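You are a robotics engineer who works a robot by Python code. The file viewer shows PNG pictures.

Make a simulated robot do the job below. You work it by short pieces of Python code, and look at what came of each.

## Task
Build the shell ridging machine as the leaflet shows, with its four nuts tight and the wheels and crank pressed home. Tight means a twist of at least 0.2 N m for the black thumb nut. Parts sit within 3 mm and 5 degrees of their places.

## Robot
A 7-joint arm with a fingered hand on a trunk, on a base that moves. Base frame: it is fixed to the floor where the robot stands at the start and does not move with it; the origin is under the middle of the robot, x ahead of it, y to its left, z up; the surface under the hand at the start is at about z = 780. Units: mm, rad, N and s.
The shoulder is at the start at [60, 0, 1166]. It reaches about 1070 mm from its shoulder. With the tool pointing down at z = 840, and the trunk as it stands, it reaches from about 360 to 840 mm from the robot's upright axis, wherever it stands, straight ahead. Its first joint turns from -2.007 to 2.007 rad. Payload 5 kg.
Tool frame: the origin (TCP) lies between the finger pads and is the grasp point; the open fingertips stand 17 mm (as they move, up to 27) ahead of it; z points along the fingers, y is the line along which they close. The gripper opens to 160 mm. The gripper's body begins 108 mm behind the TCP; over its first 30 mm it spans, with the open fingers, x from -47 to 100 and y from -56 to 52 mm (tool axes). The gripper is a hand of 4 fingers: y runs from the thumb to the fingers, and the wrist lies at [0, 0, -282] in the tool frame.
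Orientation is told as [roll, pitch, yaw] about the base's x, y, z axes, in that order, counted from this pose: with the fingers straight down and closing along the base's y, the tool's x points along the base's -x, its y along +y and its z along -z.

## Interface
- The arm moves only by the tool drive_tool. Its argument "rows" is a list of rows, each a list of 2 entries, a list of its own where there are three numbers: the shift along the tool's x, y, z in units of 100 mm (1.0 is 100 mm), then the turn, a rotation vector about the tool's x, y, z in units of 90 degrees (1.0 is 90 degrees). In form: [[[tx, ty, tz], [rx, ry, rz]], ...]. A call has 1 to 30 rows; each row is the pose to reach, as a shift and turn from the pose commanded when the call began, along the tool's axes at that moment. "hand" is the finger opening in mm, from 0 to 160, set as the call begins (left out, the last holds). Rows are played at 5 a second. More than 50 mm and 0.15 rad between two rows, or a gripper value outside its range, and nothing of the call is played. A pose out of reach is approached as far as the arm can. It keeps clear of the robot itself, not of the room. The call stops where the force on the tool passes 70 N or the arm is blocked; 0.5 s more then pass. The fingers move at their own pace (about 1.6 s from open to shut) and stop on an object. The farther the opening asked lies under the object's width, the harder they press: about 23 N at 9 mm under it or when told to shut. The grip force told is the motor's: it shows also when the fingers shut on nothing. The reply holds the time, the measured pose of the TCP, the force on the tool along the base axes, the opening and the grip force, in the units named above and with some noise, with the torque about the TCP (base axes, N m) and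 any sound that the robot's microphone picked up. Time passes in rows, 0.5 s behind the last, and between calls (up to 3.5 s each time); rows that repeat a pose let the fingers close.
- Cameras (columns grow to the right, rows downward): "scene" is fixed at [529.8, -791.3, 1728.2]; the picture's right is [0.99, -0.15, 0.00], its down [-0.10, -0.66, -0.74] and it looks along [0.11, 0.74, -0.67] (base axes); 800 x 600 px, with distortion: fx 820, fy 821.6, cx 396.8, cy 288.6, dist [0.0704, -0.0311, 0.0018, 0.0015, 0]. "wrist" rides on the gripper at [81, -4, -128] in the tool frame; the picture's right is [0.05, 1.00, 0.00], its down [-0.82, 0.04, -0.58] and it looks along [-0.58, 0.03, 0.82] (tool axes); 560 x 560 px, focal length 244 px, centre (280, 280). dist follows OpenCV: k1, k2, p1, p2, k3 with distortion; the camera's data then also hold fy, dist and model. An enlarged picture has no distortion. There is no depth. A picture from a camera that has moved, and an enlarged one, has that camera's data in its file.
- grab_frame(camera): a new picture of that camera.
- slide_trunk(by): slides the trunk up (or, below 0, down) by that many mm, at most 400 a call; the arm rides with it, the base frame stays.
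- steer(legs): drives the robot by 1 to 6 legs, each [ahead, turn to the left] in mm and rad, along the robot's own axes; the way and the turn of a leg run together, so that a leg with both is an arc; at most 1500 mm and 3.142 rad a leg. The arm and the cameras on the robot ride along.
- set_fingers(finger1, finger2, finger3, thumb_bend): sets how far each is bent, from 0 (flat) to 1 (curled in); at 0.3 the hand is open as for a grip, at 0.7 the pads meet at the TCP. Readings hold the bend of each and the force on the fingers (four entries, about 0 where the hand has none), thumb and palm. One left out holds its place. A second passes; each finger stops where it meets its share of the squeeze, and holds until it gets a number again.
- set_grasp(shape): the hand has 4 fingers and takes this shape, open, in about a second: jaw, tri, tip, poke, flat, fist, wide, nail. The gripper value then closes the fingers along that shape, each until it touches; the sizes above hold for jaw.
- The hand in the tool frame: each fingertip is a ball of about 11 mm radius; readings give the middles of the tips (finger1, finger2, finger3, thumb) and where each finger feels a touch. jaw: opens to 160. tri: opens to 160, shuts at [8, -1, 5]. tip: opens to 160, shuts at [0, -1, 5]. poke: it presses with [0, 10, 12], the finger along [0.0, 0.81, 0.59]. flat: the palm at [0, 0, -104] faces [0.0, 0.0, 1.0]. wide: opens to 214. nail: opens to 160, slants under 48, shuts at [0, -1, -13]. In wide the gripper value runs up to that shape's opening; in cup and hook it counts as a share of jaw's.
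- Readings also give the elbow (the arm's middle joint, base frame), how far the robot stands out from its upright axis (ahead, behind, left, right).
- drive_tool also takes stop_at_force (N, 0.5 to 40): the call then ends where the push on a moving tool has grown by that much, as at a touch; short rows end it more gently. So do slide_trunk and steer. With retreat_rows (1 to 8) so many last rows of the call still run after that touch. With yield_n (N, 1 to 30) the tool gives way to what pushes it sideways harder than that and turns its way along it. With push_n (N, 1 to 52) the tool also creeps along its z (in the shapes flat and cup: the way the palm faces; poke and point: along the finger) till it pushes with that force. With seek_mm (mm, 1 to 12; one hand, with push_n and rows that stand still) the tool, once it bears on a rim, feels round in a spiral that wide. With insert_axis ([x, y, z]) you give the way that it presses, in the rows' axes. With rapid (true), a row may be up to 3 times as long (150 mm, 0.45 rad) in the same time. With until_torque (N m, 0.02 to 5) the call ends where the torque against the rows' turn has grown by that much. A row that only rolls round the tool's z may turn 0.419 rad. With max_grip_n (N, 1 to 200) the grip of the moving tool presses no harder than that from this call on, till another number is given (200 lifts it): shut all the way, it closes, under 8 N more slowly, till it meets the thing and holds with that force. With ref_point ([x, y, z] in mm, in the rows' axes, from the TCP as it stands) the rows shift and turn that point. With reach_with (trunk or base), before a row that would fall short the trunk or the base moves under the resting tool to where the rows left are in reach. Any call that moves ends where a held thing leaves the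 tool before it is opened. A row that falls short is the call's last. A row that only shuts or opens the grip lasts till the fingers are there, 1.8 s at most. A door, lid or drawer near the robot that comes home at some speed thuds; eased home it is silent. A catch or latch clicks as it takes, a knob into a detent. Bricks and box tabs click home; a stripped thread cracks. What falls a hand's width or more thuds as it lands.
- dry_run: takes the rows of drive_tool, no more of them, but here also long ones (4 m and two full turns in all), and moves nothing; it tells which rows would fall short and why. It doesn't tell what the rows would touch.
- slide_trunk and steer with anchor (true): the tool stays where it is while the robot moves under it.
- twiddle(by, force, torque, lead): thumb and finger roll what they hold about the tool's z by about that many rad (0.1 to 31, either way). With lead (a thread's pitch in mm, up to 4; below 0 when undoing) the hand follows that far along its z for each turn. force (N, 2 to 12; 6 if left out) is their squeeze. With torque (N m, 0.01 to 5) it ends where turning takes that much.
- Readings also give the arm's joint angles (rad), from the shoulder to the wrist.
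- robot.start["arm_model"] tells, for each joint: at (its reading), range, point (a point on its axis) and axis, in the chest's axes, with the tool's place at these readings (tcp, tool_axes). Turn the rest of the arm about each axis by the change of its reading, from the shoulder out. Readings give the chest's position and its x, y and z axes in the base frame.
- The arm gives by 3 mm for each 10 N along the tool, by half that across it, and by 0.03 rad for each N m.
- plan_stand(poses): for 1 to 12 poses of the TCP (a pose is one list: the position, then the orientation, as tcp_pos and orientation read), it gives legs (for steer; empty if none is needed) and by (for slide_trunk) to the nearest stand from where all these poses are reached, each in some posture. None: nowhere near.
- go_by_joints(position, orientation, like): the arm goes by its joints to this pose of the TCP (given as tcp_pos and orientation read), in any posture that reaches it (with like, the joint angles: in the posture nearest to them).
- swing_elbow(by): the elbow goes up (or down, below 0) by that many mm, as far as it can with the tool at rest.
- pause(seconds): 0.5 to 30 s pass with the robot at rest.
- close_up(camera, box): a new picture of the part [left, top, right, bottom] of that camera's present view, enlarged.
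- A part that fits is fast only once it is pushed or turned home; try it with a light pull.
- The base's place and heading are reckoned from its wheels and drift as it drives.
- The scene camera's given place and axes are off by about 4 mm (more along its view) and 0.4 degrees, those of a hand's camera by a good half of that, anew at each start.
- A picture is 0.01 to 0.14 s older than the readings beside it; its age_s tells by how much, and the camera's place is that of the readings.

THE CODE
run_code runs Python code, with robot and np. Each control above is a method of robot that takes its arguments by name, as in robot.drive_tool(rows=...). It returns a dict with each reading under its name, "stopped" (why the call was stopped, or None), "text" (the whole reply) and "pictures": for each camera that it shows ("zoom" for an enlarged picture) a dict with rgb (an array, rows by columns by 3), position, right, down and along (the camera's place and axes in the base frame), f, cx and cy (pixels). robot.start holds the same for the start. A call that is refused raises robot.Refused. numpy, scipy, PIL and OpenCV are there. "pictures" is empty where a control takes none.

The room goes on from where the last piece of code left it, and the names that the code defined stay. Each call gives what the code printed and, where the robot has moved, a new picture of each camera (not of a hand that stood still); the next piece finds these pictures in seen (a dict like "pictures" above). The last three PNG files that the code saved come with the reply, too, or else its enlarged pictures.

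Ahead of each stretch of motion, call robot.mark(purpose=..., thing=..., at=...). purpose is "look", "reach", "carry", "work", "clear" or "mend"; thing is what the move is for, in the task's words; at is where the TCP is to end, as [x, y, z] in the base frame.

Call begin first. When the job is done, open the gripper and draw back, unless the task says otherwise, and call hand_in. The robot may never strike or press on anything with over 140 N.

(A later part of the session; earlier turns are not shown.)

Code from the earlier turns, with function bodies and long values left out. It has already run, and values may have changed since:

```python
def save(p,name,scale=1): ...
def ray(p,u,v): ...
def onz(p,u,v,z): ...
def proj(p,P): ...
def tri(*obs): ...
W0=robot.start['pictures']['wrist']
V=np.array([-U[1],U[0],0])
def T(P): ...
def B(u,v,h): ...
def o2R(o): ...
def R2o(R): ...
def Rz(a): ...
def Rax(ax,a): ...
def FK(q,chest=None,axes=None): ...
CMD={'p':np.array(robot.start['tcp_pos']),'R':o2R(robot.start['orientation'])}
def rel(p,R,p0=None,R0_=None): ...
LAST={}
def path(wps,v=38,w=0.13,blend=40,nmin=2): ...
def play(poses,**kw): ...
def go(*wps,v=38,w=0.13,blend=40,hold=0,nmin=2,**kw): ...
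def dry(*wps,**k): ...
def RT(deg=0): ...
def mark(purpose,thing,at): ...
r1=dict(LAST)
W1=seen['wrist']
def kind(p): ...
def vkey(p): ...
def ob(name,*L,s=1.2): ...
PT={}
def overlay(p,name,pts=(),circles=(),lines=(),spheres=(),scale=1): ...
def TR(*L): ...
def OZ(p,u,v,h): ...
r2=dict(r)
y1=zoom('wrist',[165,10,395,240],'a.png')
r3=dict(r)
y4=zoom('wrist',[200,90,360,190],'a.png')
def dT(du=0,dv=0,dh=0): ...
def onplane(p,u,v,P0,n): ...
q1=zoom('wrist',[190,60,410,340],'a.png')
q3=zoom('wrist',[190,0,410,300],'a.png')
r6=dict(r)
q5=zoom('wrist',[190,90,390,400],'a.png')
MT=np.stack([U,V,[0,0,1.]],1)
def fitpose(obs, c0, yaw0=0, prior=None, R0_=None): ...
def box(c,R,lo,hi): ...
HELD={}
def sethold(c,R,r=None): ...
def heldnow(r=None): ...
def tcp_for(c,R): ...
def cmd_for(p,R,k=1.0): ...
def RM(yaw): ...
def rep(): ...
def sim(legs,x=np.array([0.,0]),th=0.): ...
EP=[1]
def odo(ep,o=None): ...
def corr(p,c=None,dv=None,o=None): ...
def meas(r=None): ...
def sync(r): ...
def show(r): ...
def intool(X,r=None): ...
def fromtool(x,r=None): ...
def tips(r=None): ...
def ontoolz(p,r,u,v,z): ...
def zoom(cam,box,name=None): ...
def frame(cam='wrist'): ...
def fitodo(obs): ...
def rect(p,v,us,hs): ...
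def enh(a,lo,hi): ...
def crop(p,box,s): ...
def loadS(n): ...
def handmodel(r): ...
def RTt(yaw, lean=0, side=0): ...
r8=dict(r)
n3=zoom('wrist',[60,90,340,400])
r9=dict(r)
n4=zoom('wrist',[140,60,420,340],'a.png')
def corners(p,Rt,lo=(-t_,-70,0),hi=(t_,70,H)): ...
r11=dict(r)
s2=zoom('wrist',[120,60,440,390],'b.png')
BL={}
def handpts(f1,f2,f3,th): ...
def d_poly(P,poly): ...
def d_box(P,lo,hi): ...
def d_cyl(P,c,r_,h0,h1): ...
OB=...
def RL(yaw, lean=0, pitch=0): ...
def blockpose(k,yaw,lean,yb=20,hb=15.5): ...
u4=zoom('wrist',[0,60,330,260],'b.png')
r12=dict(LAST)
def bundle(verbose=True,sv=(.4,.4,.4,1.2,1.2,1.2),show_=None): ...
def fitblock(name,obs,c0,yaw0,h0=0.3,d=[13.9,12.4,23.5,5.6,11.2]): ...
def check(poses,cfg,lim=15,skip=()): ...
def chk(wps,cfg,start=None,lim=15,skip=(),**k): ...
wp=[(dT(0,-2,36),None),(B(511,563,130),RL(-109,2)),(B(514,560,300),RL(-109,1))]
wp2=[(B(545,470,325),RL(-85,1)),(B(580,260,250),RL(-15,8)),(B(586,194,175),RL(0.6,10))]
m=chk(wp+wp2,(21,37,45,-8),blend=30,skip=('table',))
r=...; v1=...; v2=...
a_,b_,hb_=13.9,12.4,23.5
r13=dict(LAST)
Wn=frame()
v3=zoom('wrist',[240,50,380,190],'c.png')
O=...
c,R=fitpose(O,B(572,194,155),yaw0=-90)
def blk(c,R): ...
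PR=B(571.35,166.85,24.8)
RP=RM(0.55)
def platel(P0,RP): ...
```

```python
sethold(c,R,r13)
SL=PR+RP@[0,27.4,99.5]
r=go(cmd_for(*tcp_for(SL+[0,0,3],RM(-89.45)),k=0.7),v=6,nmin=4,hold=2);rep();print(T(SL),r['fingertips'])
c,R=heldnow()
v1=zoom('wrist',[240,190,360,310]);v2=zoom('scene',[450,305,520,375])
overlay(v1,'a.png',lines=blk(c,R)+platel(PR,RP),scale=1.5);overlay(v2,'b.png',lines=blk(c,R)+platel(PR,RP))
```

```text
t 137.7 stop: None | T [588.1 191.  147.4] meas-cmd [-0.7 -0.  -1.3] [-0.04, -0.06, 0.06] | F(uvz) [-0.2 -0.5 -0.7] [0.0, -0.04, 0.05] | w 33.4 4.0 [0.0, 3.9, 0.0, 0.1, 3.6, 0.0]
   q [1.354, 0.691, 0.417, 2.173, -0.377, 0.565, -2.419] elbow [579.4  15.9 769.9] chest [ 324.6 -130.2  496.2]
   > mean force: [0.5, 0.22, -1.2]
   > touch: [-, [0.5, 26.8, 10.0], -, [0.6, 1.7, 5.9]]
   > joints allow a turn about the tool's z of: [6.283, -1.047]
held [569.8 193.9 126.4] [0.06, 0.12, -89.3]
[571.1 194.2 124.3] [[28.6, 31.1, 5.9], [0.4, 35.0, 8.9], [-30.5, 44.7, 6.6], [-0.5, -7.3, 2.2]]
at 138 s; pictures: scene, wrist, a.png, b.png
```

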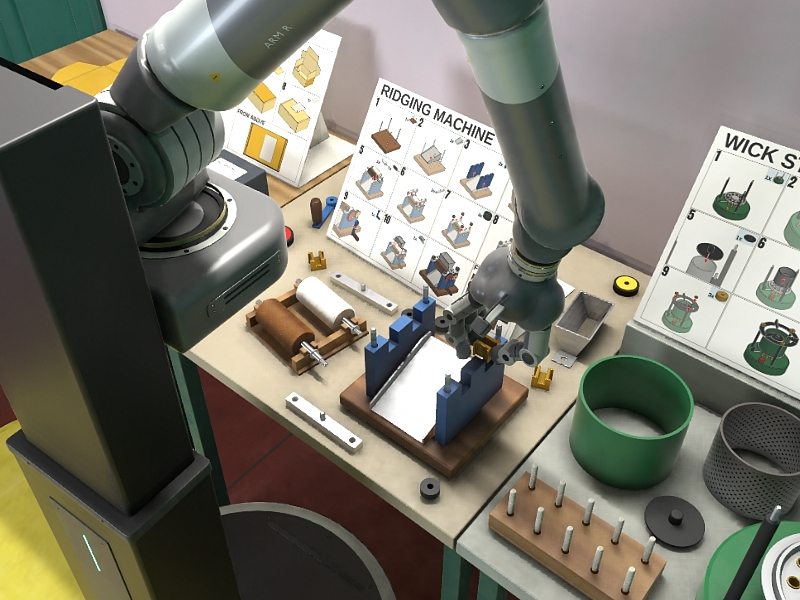

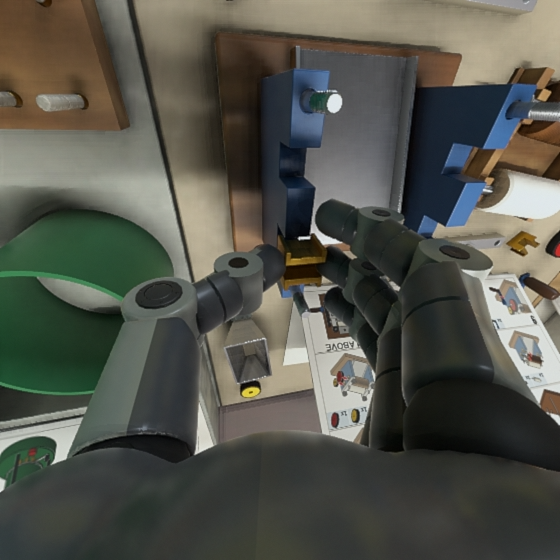

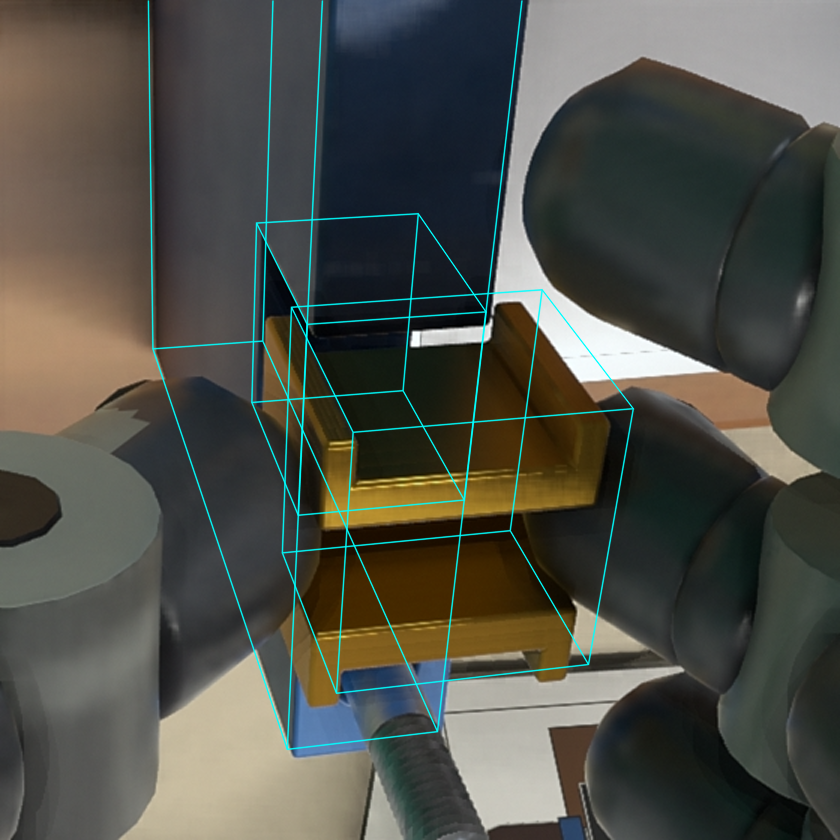

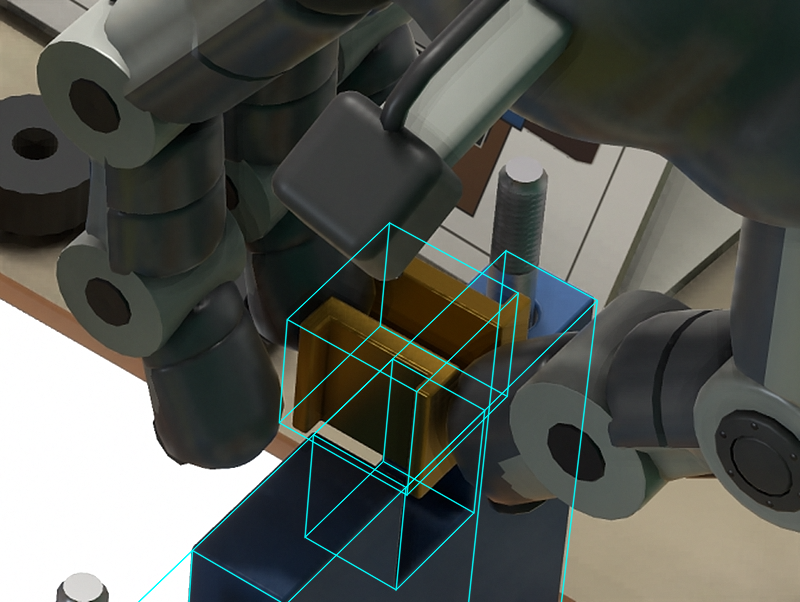

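```python
def camtool(p,r):
    R=o2R(r['orientation']);return R.T@(np.array(p['position'])-np.array(r['tcp_pos'])),np.round(R.T@np.array(p['along']),4),np.round(R.T@np.array(p['right']),4)
np.set_printoptions(precision=3)
for p,r_ in [(W0,robot.start),(W1,r1),(y1,r2),(y4,r3),(q5,r6),(n3,r8),(n4,r9),(s2,r11),(u4,r12),(Wn,r13),(v1,LAST)]: print(camtool(p,r_))
np.set_printoptions(precision=1)
print(HELD['c'])
```

```text
(array([  80.9,   -2.4, -129. ]), array([-0.575,  0.031,  0.817]), array([ 0.052,  0.999, -0.001]))
(array([  80.466,   -3.138, -129.779]), array([-0.576,  0.03 ,  0.817]), array([ 0.051,  0.999, -0.001]))
(array([  82.056,   -4.107, -128.539]), array([-0.578,  0.031,  0.815]), array([ 0.051,  0.999, -0.002]))
(array([  81.29 ,   -5.324, -129.608]), array([-0.575,  0.032,  0.818]), array([ 0.053,  0.999, -0.001]))
(array([  81.143,   -4.877, -128.855]), array([-0.576,  0.03 ,  0.817]), array([ 0.051,  0.999, -0.001]))
(array([  80.667,   -4.632, -128.219]), array([-0.576,  0.032,  0.817]), array([ 0.052,  0.999, -0.002]))
(array([  82.861,   -3.147, -128.736]), array([-0.577,  0.03 ,  0.816]), array([ 0.052,  0.999, -0.   ]))
(array([  80.265,   -3.337, -127.963]), array([-0.577,  0.03 ,  0.817]), array([ 0.052,  0.999, -0.   ]))
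(array([  79.589,   -5.07 , -129.253]), array([-0.576,  0.032,  0.817]), array([ 0.053,  0.999, -0.002]))
(array([  80.905,   -2.293, -127.958]), array([-0.574,  0.03 ,  0.818]), array([ 0.052,  0.999, -0.   ]))
(array([  79.991,   -4.399, -128.282]), array([-0.576,  0.029,  0.817]), array([0.051, 0.999, 0.   ]))
[-2.2 13.5 24.4]
at 138 s; pictures: none, as the robot has not moved
```

```python
al=np.array([-0.576,0.0307,0.817]);al/=np.linalg.norm(al);ri=np.array([0.052,0.9986,-0.001]);ri-=al*(al@ri);ri/=np.linalg.norm(ri);CT=np.stack([ri,np.cross(al,ri),al],1);CP=np.array([80.9,-3.9,-128.6])
def camtcp(p):
    M=np.stack([p['right'],p['down'],p['along']],1).astype(float);u_,_,vt=np.linalg.svd(M);R=u_@vt@CT.T
    Q,d=odo(p.get('ep',0));return Q@(np.array(p['position'])-R@CP)+d,Q@R
def meas(r=None):
    r=LAST if r is None else r
    if 'along' in r: return camtcp(r)
    if 'cam' in r: return camtcp(r['cam'])
    Q,d=odo(r.get('ep',0));return Q@np.array(r['tcp_pos'])+d,Q@o2R(r['orientation'])
def tagcam(r):
    r['ep']=EP[0]
    if 'cam' not in r: r['cam']={k:v for k,v in frame().items() if k!='rgb'}
_show=show
def show(r): tagcam(r);_show(r)
def sync(r): tagcam(r);CMD['p'],CMD['R']=meas(r)
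tagcam(LAST);print('meas-cmd',MT.T@(meas()[0]-CMD['p']))
for p,cmd in [(W1,(61.5,127,125)),(y1,(507,166,205)),(y4,(510,166.5,72)),(q1,(217.7,27,140)),(q3,(217.7,28,72)),(q5,(442.6,166.5,243)),(Wn,(586,194,175))]: print(T(camtcp(p)[0])-cmd)
sethold(*fitpose(O,B(572,194,155),yaw0=-90),Wn);rep()
c,R=heldnow()
overlay(v1,'a.png',lines=blk(c,R)+platel(PR,RP),scale=1.5);overlay(v2,'b.png',lines=blk(c,R)+platel(PR,RP))
```

```text
meas-cmd [-0.   0.9 -1.8]
[-0.5 -0.1 -1.4]
[ 0.4  2.7 -1. ]
[0.2 1.3 0.6]
[-0.5  0.4  1.9]
[0.6 1.1 1.2]
[0.9 3.6 1.1]
[-0.8  0.1 -1.2]
fit [569.3 196.3 152.6] rot about U,V,Z deg [-1.4, -2.41, 2.0] res [0.5 0.1 1.1 0.9 0.3 1.6 1.9 1.5 2.4 1.3 0.3 1.  2.8]
held [572.1 195.2 126.5] [0.15, 0.2, -89.4]
at 138 s; pictures: a.png, b.png
```

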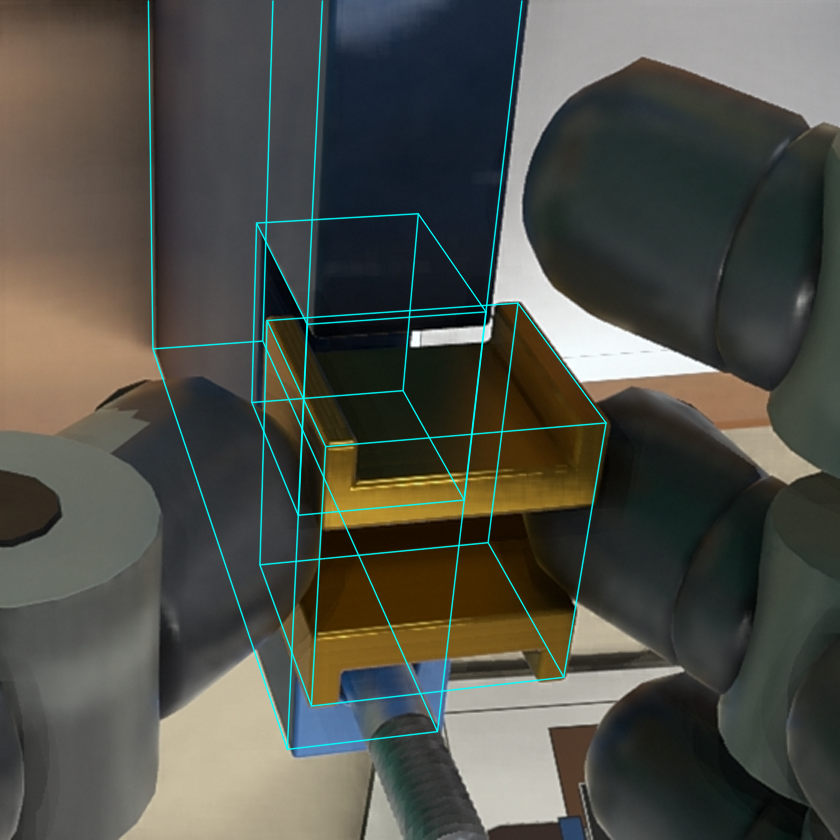

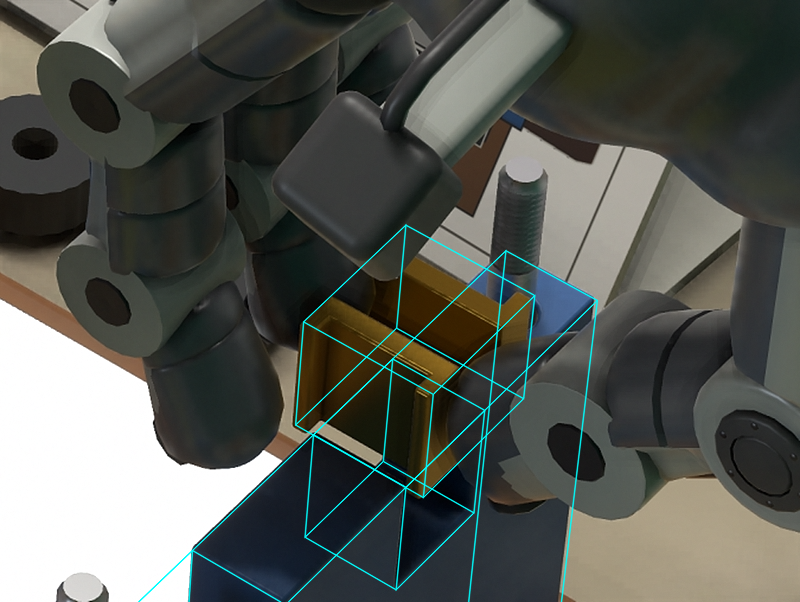

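```python
r=robot.set_fingers(finger1=0.5);show(r);print(r['fingertips'])
r=go((dT(-1.5,-0.4,0),None),(dT(-1.5,-0.4,-29),None),v=3,blend=0.5,stop_at_force=3);rep();print(r['fingertips'])
c,R=heldnow()
v1=zoom('wrist',[240,190,360,310]);v2=zoom('scene',[450,315,520,385])
overlay(v1,'a.png',lines=blk(c,R),scale=1.2);save(v2,'b.png')
```

```text
t 138.6 stop: None | T [588.7 191.9 147.1] meas-cmd [-0.2  0.8 -1.6] [-0.07, -0.13, -0.01] | F(uvz) [-0.1  0.1 -0.9] [0.01, 0.02, -0.01] | w 41.5 3.9 [0.0, 3.9, 0.0, 0.0, 3.6, 0.0]
   q [1.354, 0.691, 0.417, 2.173, -0.377, 0.565, -2.419] elbow [579.4  15.9 769.9] chest [ 324.7 -130.2  496.2]
   > mean force: [-0.16, 0.07, -0.68]
   > touch: [-, [1.5, 26.5, 10.2], -, [1.2, 2.6, 6.2]]
[[30.3, 39.9, 7.5], [0.4, 35.0, 8.9], [-30.5, 44.7, 6.6], [-0.5, -7.3, 2.2]]
t 141.5 stop: None | T [586.2 192.1 118.6] meas-cmd [-1.1  1.4 -1.1] [0.0, -0.1, -0.01] | F(uvz) [0.6 0.5 0.4] [-0.01, 0.05, 0.01] | w 42.1 4.1 [0.1, 5.0, 0.0, 0.1, 3.9, 0.1]
   q [1.325, 0.757, 0.382, 2.161, -0.389, 0.503, -2.382] elbow [594.4  25.  751.6] chest [ 324.7 -130.2  496.2]
   > touch: [-, [1.9, 27.1, 9.1], -, [1.5, 2.4, 5.4]]
   > joints allow a turn about the tool's z of: [6.283, -1.047]
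held [569.5 195.3  98.1] [0.19, 0.27, -89.39]
[[29.6, 41.2, 6.4], [0.4, 35.0, 8.9], [-30.5, 44.7, 6.6], [-0.5, -7.3, 2.2]]
at 141 s; pictures: scene, wrist, a.png, b.png
```

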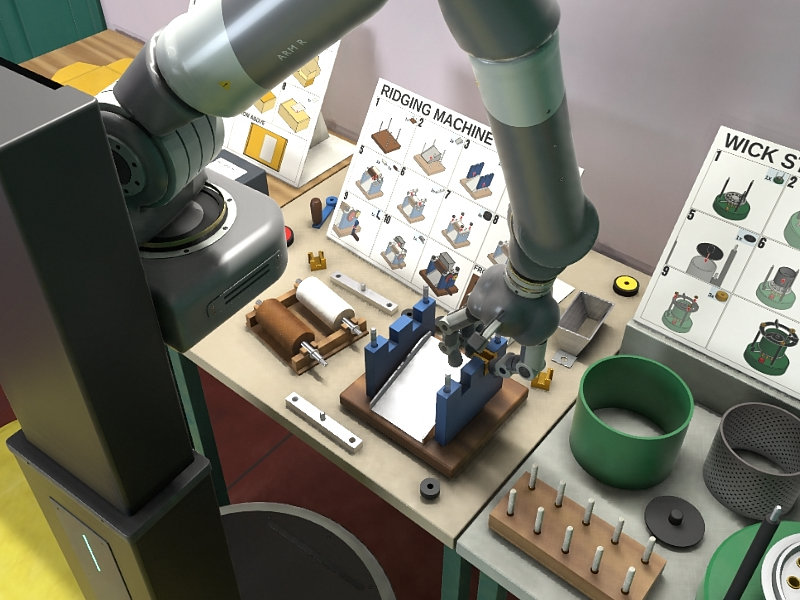

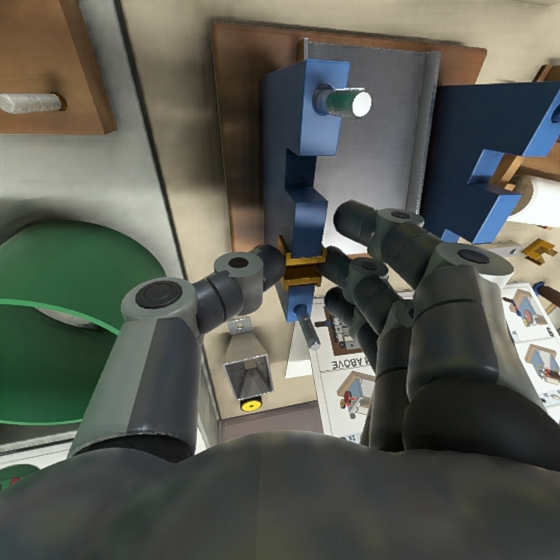

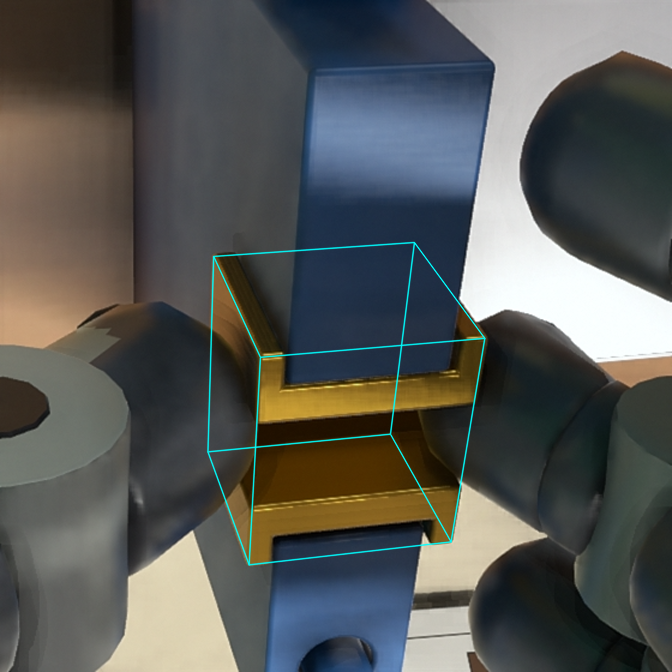

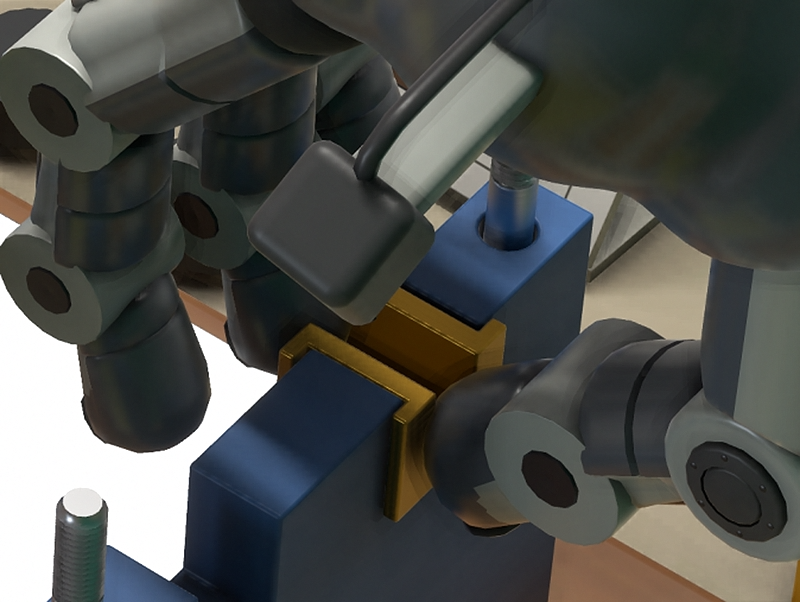

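```python
BL[4]=np.array([418.4,587.7,-16.5])
OB['leaf']=lambda P:d_poly(P,[(101,362,0),(527.5,331,0),(537,477.5,264.5),(113,501,264.5)])-1.5
pg,Rg=blockpose(4,-106.5,6,yb=18.5,hb=18.3);print(T(pg))
up=(dT(0,0,62),None)
wpA=[(B(520,380,325),RL(-60,4)),(B(420,559,318),RL(-105,0)),(B(414,562,280),RL(-105,0))]
wpB=[(B(414,563,150),RL(-105,0)),(B(413.5,564,105),RL(-106,1.5)),(pg+[0,0,36]-1.5*V,RL(-106.5,5))]
chk(wpA,(21,45,45,-12),start=(up[0],CMD['R']),blend=50);chk(wpB,(21,45,45,-12),start=wpA[-1],blend=20);chk([(pg,Rg)],(21,45,45,-12),start=wpB[-1])
```

```text
[413.1 569.8  19.3]
clear: {'wall': (7.8, 'f2', [414.0, 562.0, 280.0])}
clear: {'wall': (6.6, 'f2', [413.0, 568.0, 55.0]), 'leaf': (8.9, 'palm', [413.0, 565.0, 100.0])}
clear: {'wall': (6.1, 'f2', [413.0, 570.0, 19.0]), 'gus2': (11.2, 'palm', [413.0, 570.0, 19.0]), 'table': (3.7, 'thumb', [413.0, 570.0, 19.0]), 'leaf': (13.8, 'wrist', [413.0, 570.0, 19.0])}
at 141 s; pictures: none, as the robot has not moved
```

```python
mark('clear','brass block',up[0])
r=robot.set_fingers(finger2=0.535,thumb_bend=0.70);show(r);print(r['fingertips'])
assert r['finger forces'][1]<0.6
r=go(up,v=25,max_grip_n=20)
r=robot.set_fingers(finger1=0.65,finger2=0.54,finger3=0.535,thumb_bend=0.712);show(r);print(r['fingertips'])
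v4=zoom('scene',[440,320,520,400],'a.png')
mark('reach','brass block',pg)
wpA=[(B(520,380,325),RL(-60,4)),(B(420,553,318),RL(-105,0)),(B(414,560,280),RL(-105,0))]
r=go(*wpA,v=42,w=0.145,blend=50,max_grip_n=10);print(r['fingertips'])
u5=zoom('wrist',[200,100,400,300],'b.png')
```

```text
t 142.6 stop: None | T [586.4 192.  118.7] meas-cmd [-0.9  1.4 -1. ] [0.01, -0.09, 0.01] | F(uvz) [-0.8 -0.2 -0.8] [-0.01, 0.01, -0.03] | w 55.3 0.1 [0.0, 0.0, 0.1, 0.1, 0.0, 0.0]
   q [1.325, 0.757, 0.384, 2.161, -0.389, 0.504, -2.384] elbow [594.4  25.  751.6] chest [ 324.7 -130.2  496.2]
   > mean force: [0.17, 0.09, -0.09]
[[29.7, 49.7, 6.5], [-0.3, 43.1, 7.3], [-30.5, 44.7, 6.6], [0.7, -12.1, 3.4]]
t 144.1 stop: None | T [586.4 191.5 179.4] meas-cmd [-0.9  0.8 -2.3] [-0.01, -0.1, 0.01] | F(uvz) [ 0.4  0.3 -0.3] [0.01, 0.03, -0.02] | w 55.3 0.1 [0.0, 0.0, 0.0, 0.1, 0.0, 0.0]
   q [1.389, 0.613, 0.466, 2.192, -0.365, 0.639, -2.447] elbow [558.2   0.8 793.6] chest [ 324.8 -130.2  496.2]
   > joints allow a turn about the tool's z of: [6.283, -1.047]
t 145.3 stop: None | T [586.5 191.4 179.2] meas-cmd [-0.8  0.8 -2.5] [-0.02, -0.07, 0.03] | F(uvz) [ 0.6 -0.1 -1.1] [-0.01, -0.0, -0.02] | w 30.9 0.0 [0.0, 0.0, 0.0, 0.1, 0.0, 0.0]
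   q [1.389, 0.614, 0.466, 2.19, -0.365, 0.641, -2.447] elbow [558.8  -2.6 791.4] chest [ 324.7 -130.2  496.2]
   > mean force: [0.21, 0.11, -0.08]
[[30.3, 22.5, 6.9], [-0.1, 42.9, 7.2], [-30.5, 44.7, 6.6], [0.2, -11.6, 2.8]]
t 148.9 stop: None | T [410.  559.9 279.7] meas-cmd [-4.  -0.1 -0.3] [-0.22, 0.06, -0.01] | F(uvz) [-0.2 -0.2  0.1] [0.0, 0.0, 0.01] | w 29.3 0.1 [0.0, 0.0, 0.0, 0.0, 0.0, 0.0]
   q [0.264, 0.771, 0.052, 1.381, -0.358, 1.159, -0.183] elbow [373.5 216.4 743.9] chest [ 324.4 -130.1  496.2]
   > joints allow a turn about the tool's z of: [4.712, -3.142]
[[29.3, 20.9, 6.4], [-0.1, 42.9, 7.2], [-30.5, 44.7, 6.6], [0.2, -11.6, 2.8]]
at 149 s; pictures: scene, wrist, a.png, b.png
```

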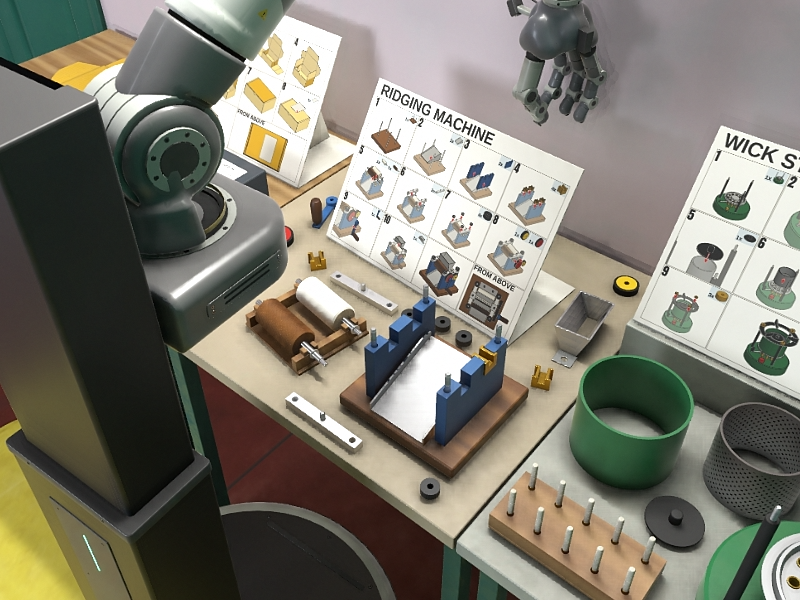

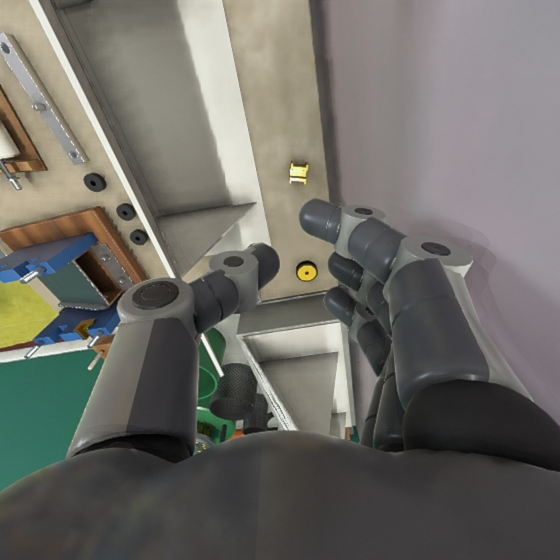

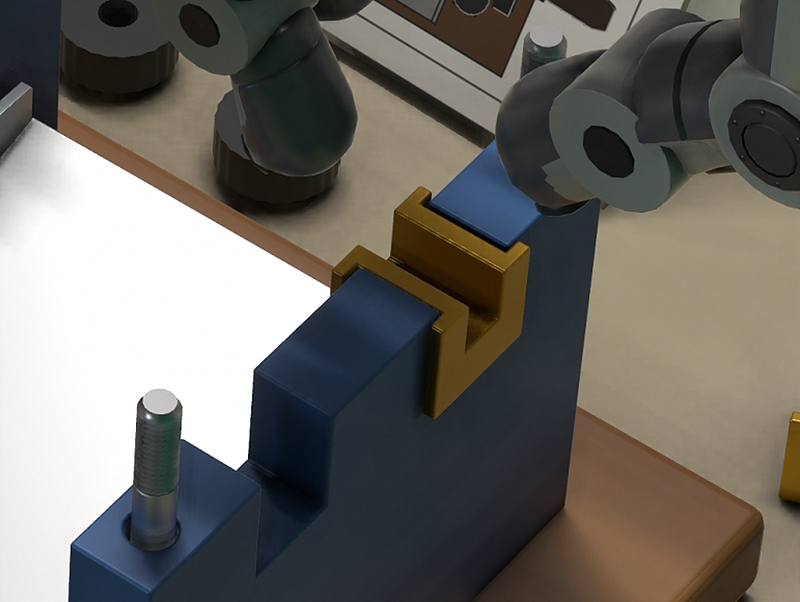

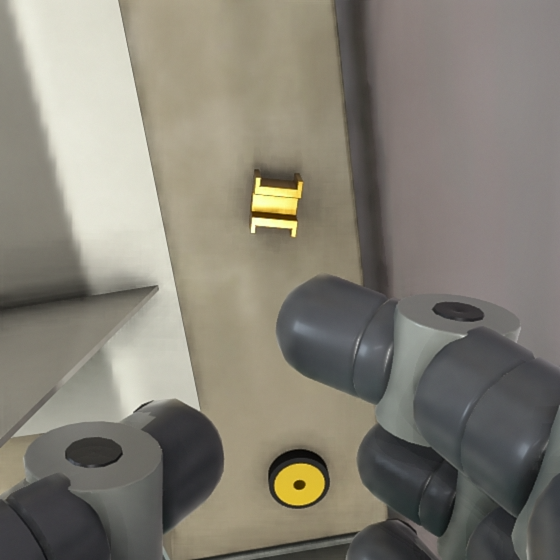

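```python
print(fitblock('b4',[((-1,-1,1),u5,255,177),((-1,1,1),u5,303,181),((1,-1,1),u5,250,233),((1,1,1),u5,297,237)],(415,590),-15),OZ(u5,299,485,13.4))
wpB=[(B(414,562,265),RL(-105,0))]+wpB
r=go(*wpB,v=9,blend=20,stop_at_force=3)
u7=zoom('wrist',[250,170,400,320],'a.png')
```

```text
b4 [416.1 587.9 -15.9] 0.8
[416.1 587.9 -15.9] [599.4 574.2  13.4]
t 158.5 stop: None | T [411.7 569.3  51.8] meas-cmd [-1.4  1.  -3.6] [-0.24, -0.28, 0.05] | F(uvz) [ 0.3  0.2 -0.5] [0.01, 0.0, -0.01] | w 29.3 0.0 [0.0, 0.0, 0.0, 0.0, 0.0, 0.0]
   q [0.246, 1.126, 0.042, 1.375, -0.265, 0.642, 0.051] elbow [383.  283.3 626.7] chest [ 324.7 -130.2  496.1]
   > joints allow a turn about the tool's z of: [3.84, -3.491]
at 159 s; pictures: scene, wrist, a.png
```

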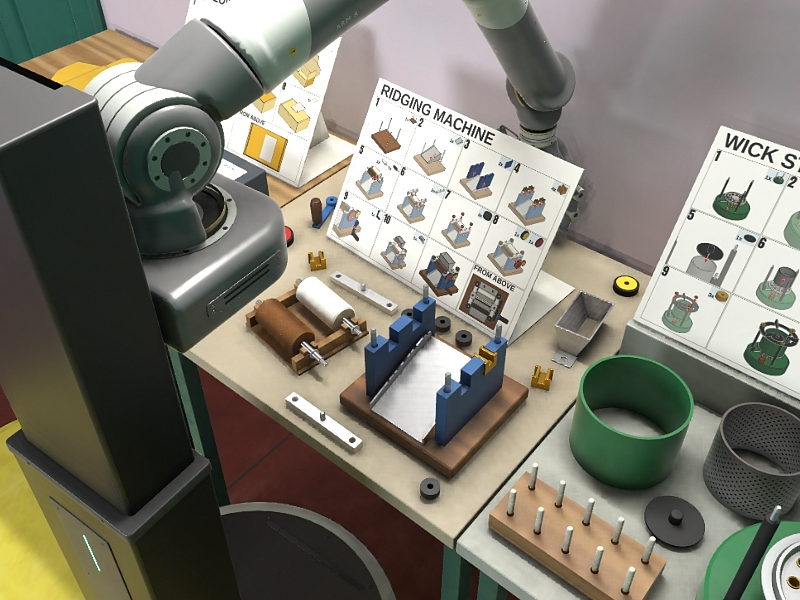

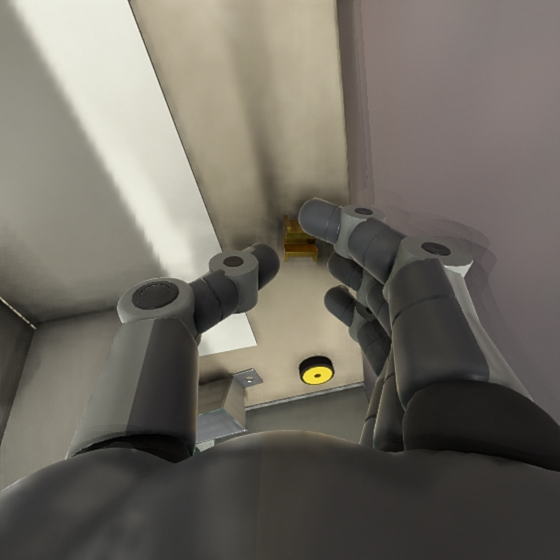

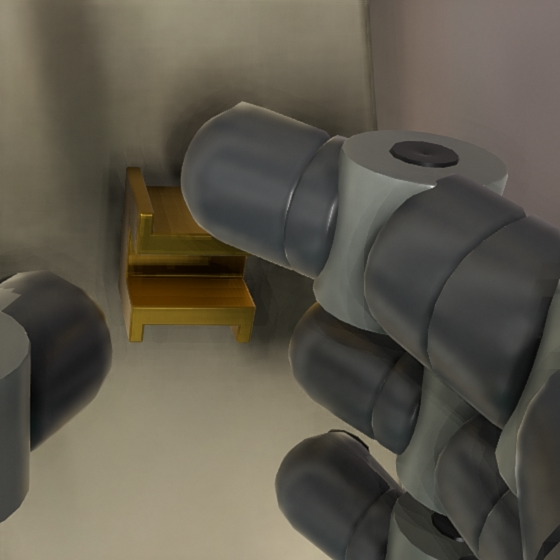

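```python
x=fitblock('b4',[((-1,-1,1),u7,138,212),((1,-1,1),u7,129,341),((1,1,1),u7,251,342),((-1,-1,0),u7,127,168),((.5,1,1),u7,256,306),((.5,-1,1),u7,131,305)],(415,590),-18)
BL[4]=x
pg,Rg=blockpose(4,-106.5,6,yb=17.3,hb=19.3);print(T(pg))
if chk([(pg,Rg)],(21,43,45,-12))>2.5:
    r=go(cmd_for(pg,Rg,0.8),v=6,stop_at_force=3)
    print([T(t) for t in tips()],intool(B(x[0],x[1],17)))
    r=robot.set_fingers(finger2=0.66,thumb_bend=0.76);show(r);print(r['fingertips'],r['bend'])
    u9=zoom('wrist',[240,190,360,310],'a.png')
```

```text
b4 [417.2 588.9 -16.2] 3.6
[412.2 572.1  20.5]
clear: {'wall': (4.6, 'f2', [412.0, 572.0, 20.0]), 'table': (4.8, 'thumb', [412.0, 572.0, 20.0]), 'gus2': (13.6, 'palm', [412.0, 572.0, 20.0])}
t 160.7 stop: None | T [413.8 568.7  21.1] meas-cmd [ 0.5 -2.5 -2.3] [-0.13, -0.05, -0.03] | F(uvz) [-0.3 -0.4  0.7] [0.01, 0.01, -0.03] | w 29.3 0.1 [0.0, 0.0, 0.0, 0.0, 0.1, 0.0]
   q [0.253, 1.187, 0.045, 1.353, -0.25, 0.574, 0.066] elbow [387.6 289.3 607. ] chest [ 324.6 -130.2  496.1]
   > joints allow a turn about the tool's z of: [3.84, -3.491]
[array([391.8, 597.6,  17. ]), array([426.3, 610.3,  18.4]), array([455.9, 603.3,  19.1]), array([410.4, 558. ,  17.1])] [ 2.5 19.7  6.2]
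t 161.9 stop: None | T [413.4 569.1  21.3] meas-cmd [ 0.1 -2.2 -2.1] [-0.1, -0.05, 0.01] | F(uvz) [-0.1 -0.7  0.1] [0.03, -0.01, 0.01] | w 23.3 3.8 [0.0, 3.4, 0.0, 0.0, 3.6, 0.0]
   q [0.253, 1.187, 0.045, 1.351, -0.25, 0.574, 0.066] elbow [387.6 289.3 607. ] chest [ 324.5 -130.3  496.1]
   > mean force: [-0.02, -0.08, 0.42]
   > touch: [-, [-0.4, 33.5, 7.2], -, [0.9, 9.5, 0.9]]
[[29.3, 20.9, 6.4], [0.0, 40.5, 7.6], [-30.5, 44.7, 6.6], [0.1, -1.1, -1.1]] [0.65, 0.55, 0.53, 0.75]
at 162 s; pictures: scene, wrist, a.png
```

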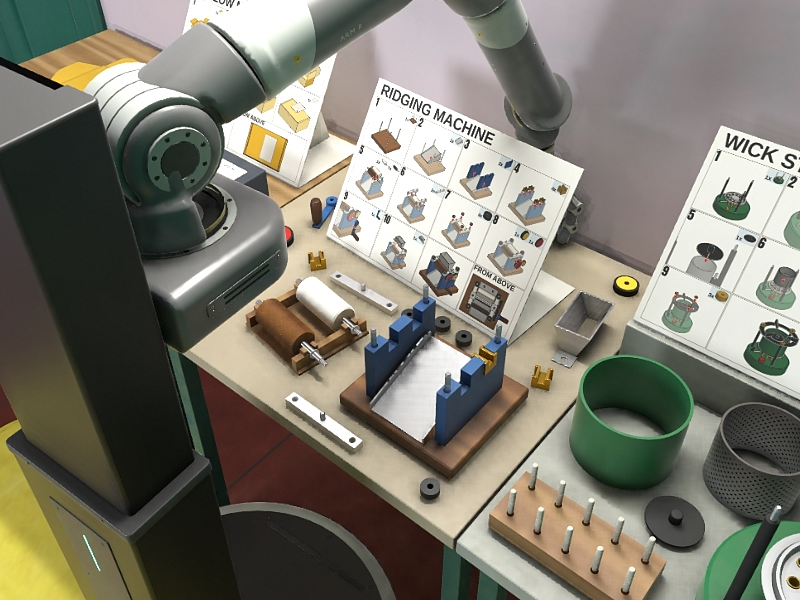

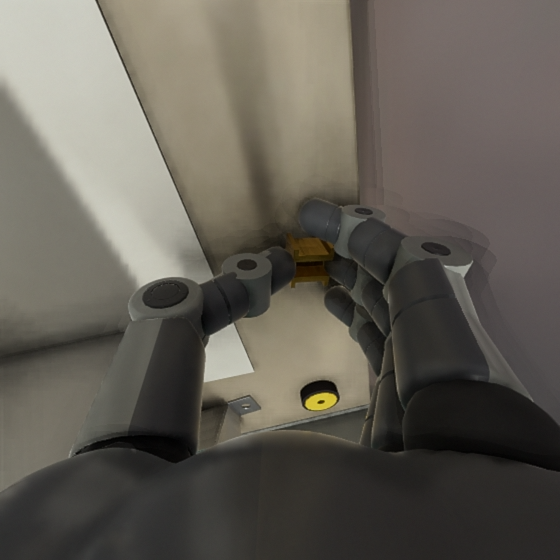

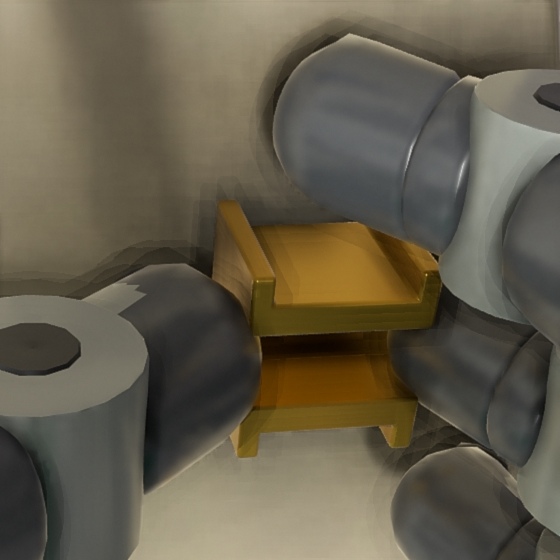

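```python
wp=[(B(413.3,569,55),RL(-106.5,5)),(B(413.5,565,105),RL(-106,1.5)),(B(414,564,150),RL(-105,0)),(B(416,560,300),RL(-105,0))]
wp2=[(B(470,470,325),RL(-85,1)),(B(570,240,265),RL(-15,9)),(B(591,140,190),RL(0.6,12))]
m=chk(wp+wp2,(21,41,45,-1),blend=30,skip=('table',))
if m>3:
    mark('carry','brass block',B(591,140,118))
    r=go(wp[0],v=8);print(r['fingertips'])
    if r['finger forces'][1]>2.5:
        r=go(*wp[1:],v=18,blend=30,max_grip_n=16)
        r=go(*wp2,v=40,w=0.145,blend=50)
        r=robot.set_fingers(finger1=0.49,finger3=0.50);show(r);print(r['fingertips'])
        v1=zoom('wrist',[230,150,390,310],'a.png')
        v2=zoom('scene',[415,285,515,385],'b.png')
```

```text
clear: {'wall': (6.6, 'f2', [413.0, 571.0, 25.0]), 'gus2': (12.5, 'palm', [413.0, 571.0, 25.0]), 'leaf': (10.5, 'palm', [414.0, 565.0, 103.0])}
t 163.7 stop: None | T [412.8 567.8  51. ] meas-cmd [-0.5 -1.2 -4. ] [-0.21, -0.34, -0.05] | F(uvz) [-0.5  0.7  0. ] [-0.04, -0.02, 0.01] | w 23.2 3.4 [0.0, 3.7, 0.0, 0.0, 3.5, 0.0]
   q [0.248, 1.127, 0.038, 1.377, -0.262, 0.637, 0.049] elbow [385.4 283.3 627.7] chest [ 324.5 -130.   496.1]
   > touch: [-, [0.0, 32.6, 7.1], -, [0.0, 9.3, 0.5]]
   > joints allow a turn about the tool's z of: [3.84, -3.491]
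[[29.3, 20.9, 6.4], [0.0, 40.5, 7.6], [-30.5, 44.7, 6.6], [0.1, -1.1, -1.1]]
t 167.3 stop: None | T [414.  559.8 297.4] meas-cmd [-2.  -0.2 -2.6] [-0.01, -0.17, -0.02] | F(uvz) [-0.  -0.8 -1.2] [0.02, -0.01, -0.01] | w 24.1 3.2 [0.0, 3.1, 0.1, 0.0, 2.8, 0.0]
   q [0.276, 0.744, 0.07, 1.377, -0.386, 1.192, -0.185] elbow [377.4 206.8 754. ] chest [ 324.8 -130.2  496.3]
   > touch: [-, [-0.4, 32.4, 7.1], -, [-0.1, 6.8, 1.1]]
   > joints allow a turn about the tool's z of: [4.712, -3.142]
t 171.1 stop: None | T [589.2 142.1 187.8] meas-cmd [-1.8  2.1 -2.2] [-0.07, -0.1, -0.08] | F(uvz) [-0.7  0.1 -0.1] [0.04, -0.03, 0.02] | w 24.0 2.9 [0.0, 2.8, 0.0, 0.1, 2.9, 0.1]
   q [1.459, 0.546, 0.44, 2.267, -0.372, 0.644, -2.545] elbow [545.8 -21.2 810.2] chest [ 324.7 -130.3  496.5]
   > touch: [-, [-0.4, 31.4, 7.0], -, [0.2, 6.8, 1.2]]
   > joints allow a turn about the tool's z of: [6.283, -0.873]
t 172.0 stop: None | T [588.7 141.9 189.5] meas-cmd [-2.3  1.9 -0.5] [-0.26, -0.32, -0.19] | F(uvz) [-0.3 -1.3 -1.6] [0.01, 0.0, 0.01] | w 33.8 2.3 [0.0, 2.9, 0.0, 0.1, 2.8, 0.0]
   q [1.456, 0.546, 0.438, 2.267, -0.372, 0.644, -2.539] elbow [545.6 -18.2 807.9] chest [ 324.7 -130.2  496.5]
   > mean force: [0.12, -0.32, -0.97]
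   > touch: [-, [0.4, 31.6, 6.3], -, [0.0, 7.2, 1.3]]
[[30.4, 35.1, 7.7], [-0.9, 38.7, 8.8], [-29.8, 50.4, 7.2], [-0.3, -2.5, -0.7]]
at 172 s; pictures: scene, wrist, a.png, b.png
```

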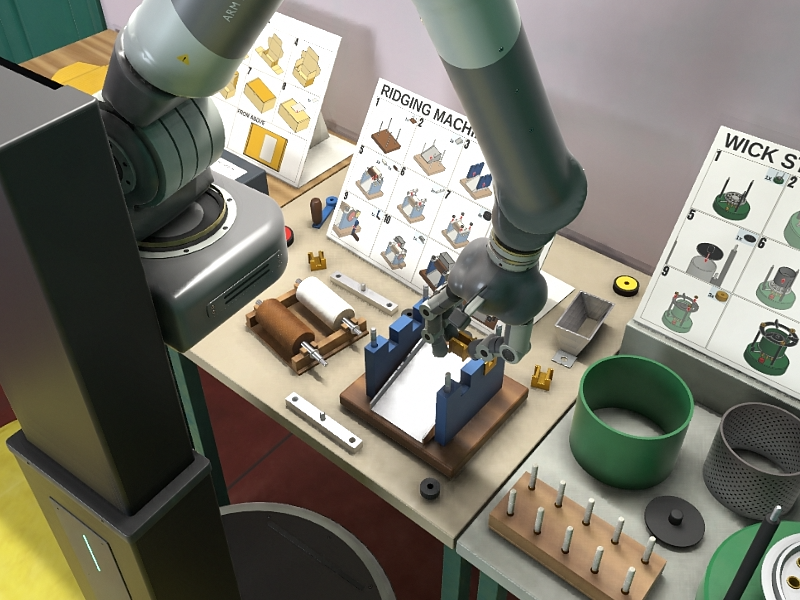

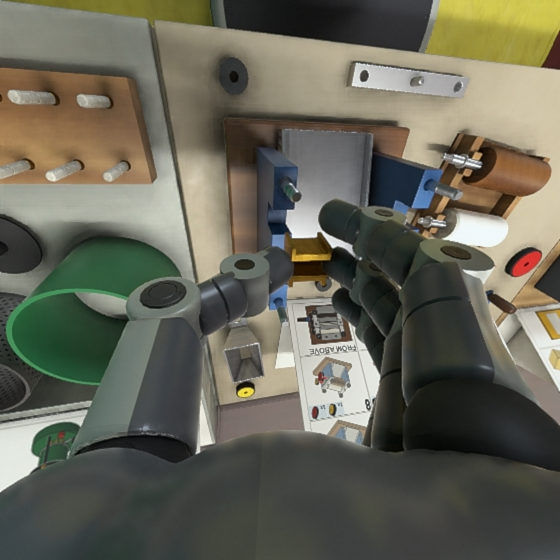

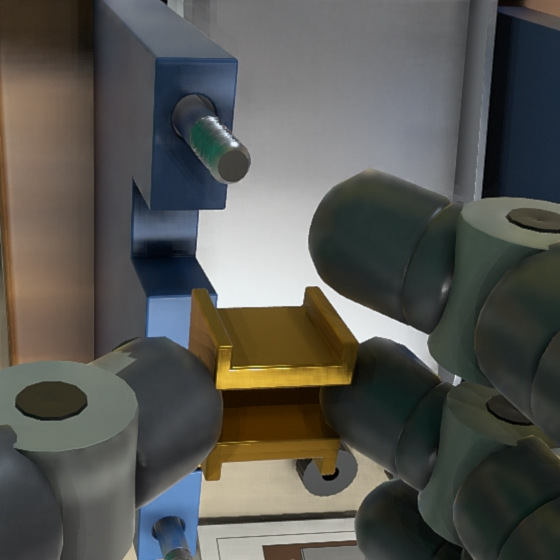

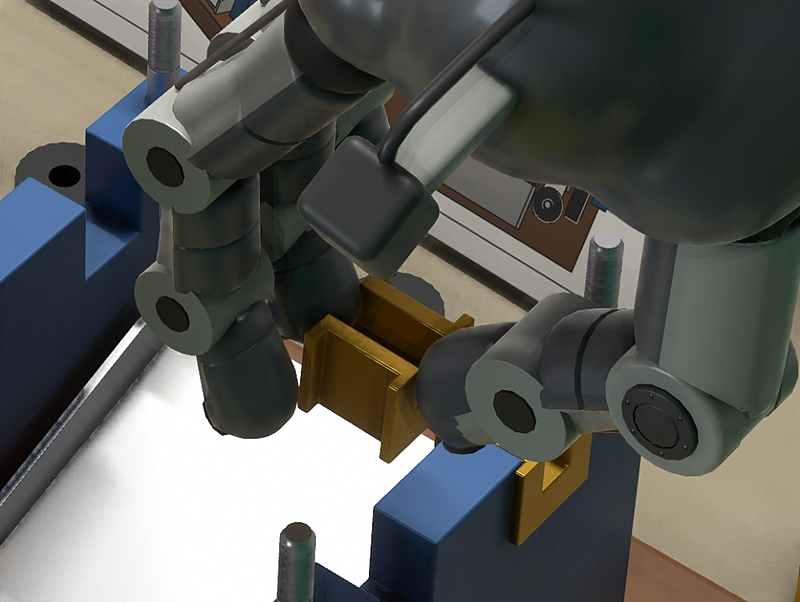

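```python
O=[((a_,b_,0),v1,192,289),((a_,-b_,0),v1,318,287),((a_,b_,hb_),v1,218,348),((a_,-b_,hb_),v1,359,344),((-a_,b_,hb_),v1,206,479),((-a_,-b_,hb_),v1,335,475),((-5.6,b_,hb_),v1,212,444),((-5.6,-b_,hb_),v1,341,438),
((a_,-b_,0),v2,297,403),((a_,-b_,hb_),v2,305,333),((a_,b_,0),v2,391,464),((-a_,b_,hb_),v2,475,319),((a_,b_,hb_),v2,399,391)]
c,R=fitpose(O,B(572,141,168),yaw0=-90);sethold(c,R)
print('rodFR',OZ(v1,233,165,157.1),'plate top corners',[OZ(v1,u,v,124.3) for u,v in [(156,58),(238,59),(151,209),(226,209),(146,296)]])
```

```text
fit [567.  143.7 167.6] rot about U,V,Z deg [0.41, 3.02, 0.67] res [2.1 0.9 0.7 1.2 1.3 2.3 2.4 1.1 2.4 0.9 2.1 2.6 1.4]
rodFR [571.3 109.3 157.1] plate top corners [array([580.4,  97. , 124.3]), array([562.7,  96.8, 124.3]), array([580. , 129. , 124.3]), array([562.1, 129.2, 124.3]), array([580.3, 150.6, 124.3])]
at 172 s; pictures: none, as the robot has not moved
```

```python
r=robot.set_fingers(finger1=0.48);show(r);print(r['fingertips'])
SL=B(571.25,139.85,124.3)
pt=tcp_for(SL+[0,0,30],RM(-89.45))
r=go(cmd_for(*pt,k=0.5),cmd_for(*tcp_for(SL+[0,0,4],RM(-89.45)),k=0.5),v=9,blend=8,hold=1);rep()
c,R=heldnow();PR=B(570.95,167.3,24.8)
v1=zoom('wrist',[245,170,385,310]);v2=zoom('scene',[425,325,495,395])
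overlay(v1,'a.png',lines=blk(c,R)+platel(PR,RP),scale=1.5);overlay(v2,'b.png',lines=blk(c,R)+platel(PR,RP))
```

```text
t 172.9 stop: None | T [588.7 141.9 189.5] meas-cmd [-2.3  1.9 -0.5] [-0.26, -0.31, -0.19] | F(uvz) [ 0.2 -0.1 -0.8] [-0.01, -0.02, 0.0] | w 45.7 3.0 [0.1, 2.9, 0.0, 0.1, 2.7, 0.1]
   q [1.456, 0.546, 0.438, 2.267, -0.372, 0.644, -2.539] elbow [545.6 -18.2 807.9] chest [ 324.7 -130.2  496.5]
   > mean force: [0.26, -0.06, -0.86]
   > touch: [-, [0.3, 30.7, 6.4], -, [-0.2, 6.6, 0.1]]
[[29.6, 49.7, 7.6], [-0.9, 38.7, 8.8], [-29.8, 50.4, 7.2], [-0.3, -2.5, -0.7]]
t 174.6 stop: None | T [593.1 137.6 149.9] meas-cmd [ 0.2  0.5 -1.7] [0.06, -0.13, 0.07] | F(uvz) [ 0.1 -0.1 -0.4] [0.01, 0.0, 0.01] | w 46.1 3.2 [0.0, 3.0, 0.0, 0.0, 2.8, 0.0]
   q [1.37, 0.616, 0.349, 2.285, -0.421, 0.485, -2.414] elbow [560.8   3.6 789.5] chest [ 324.8 -130.2  496.5]
   > touch: [-, [0.1, 31.5, 6.6], -, [0.0, 6.3, 0.6]]
   > joints allow a turn about the tool's z of: [6.283, -1.047]
held [572.5 139.4 126.9] [0.13, 0.17, -89.28]
at 175 s; pictures: scene, wrist, a.png, b.png
```

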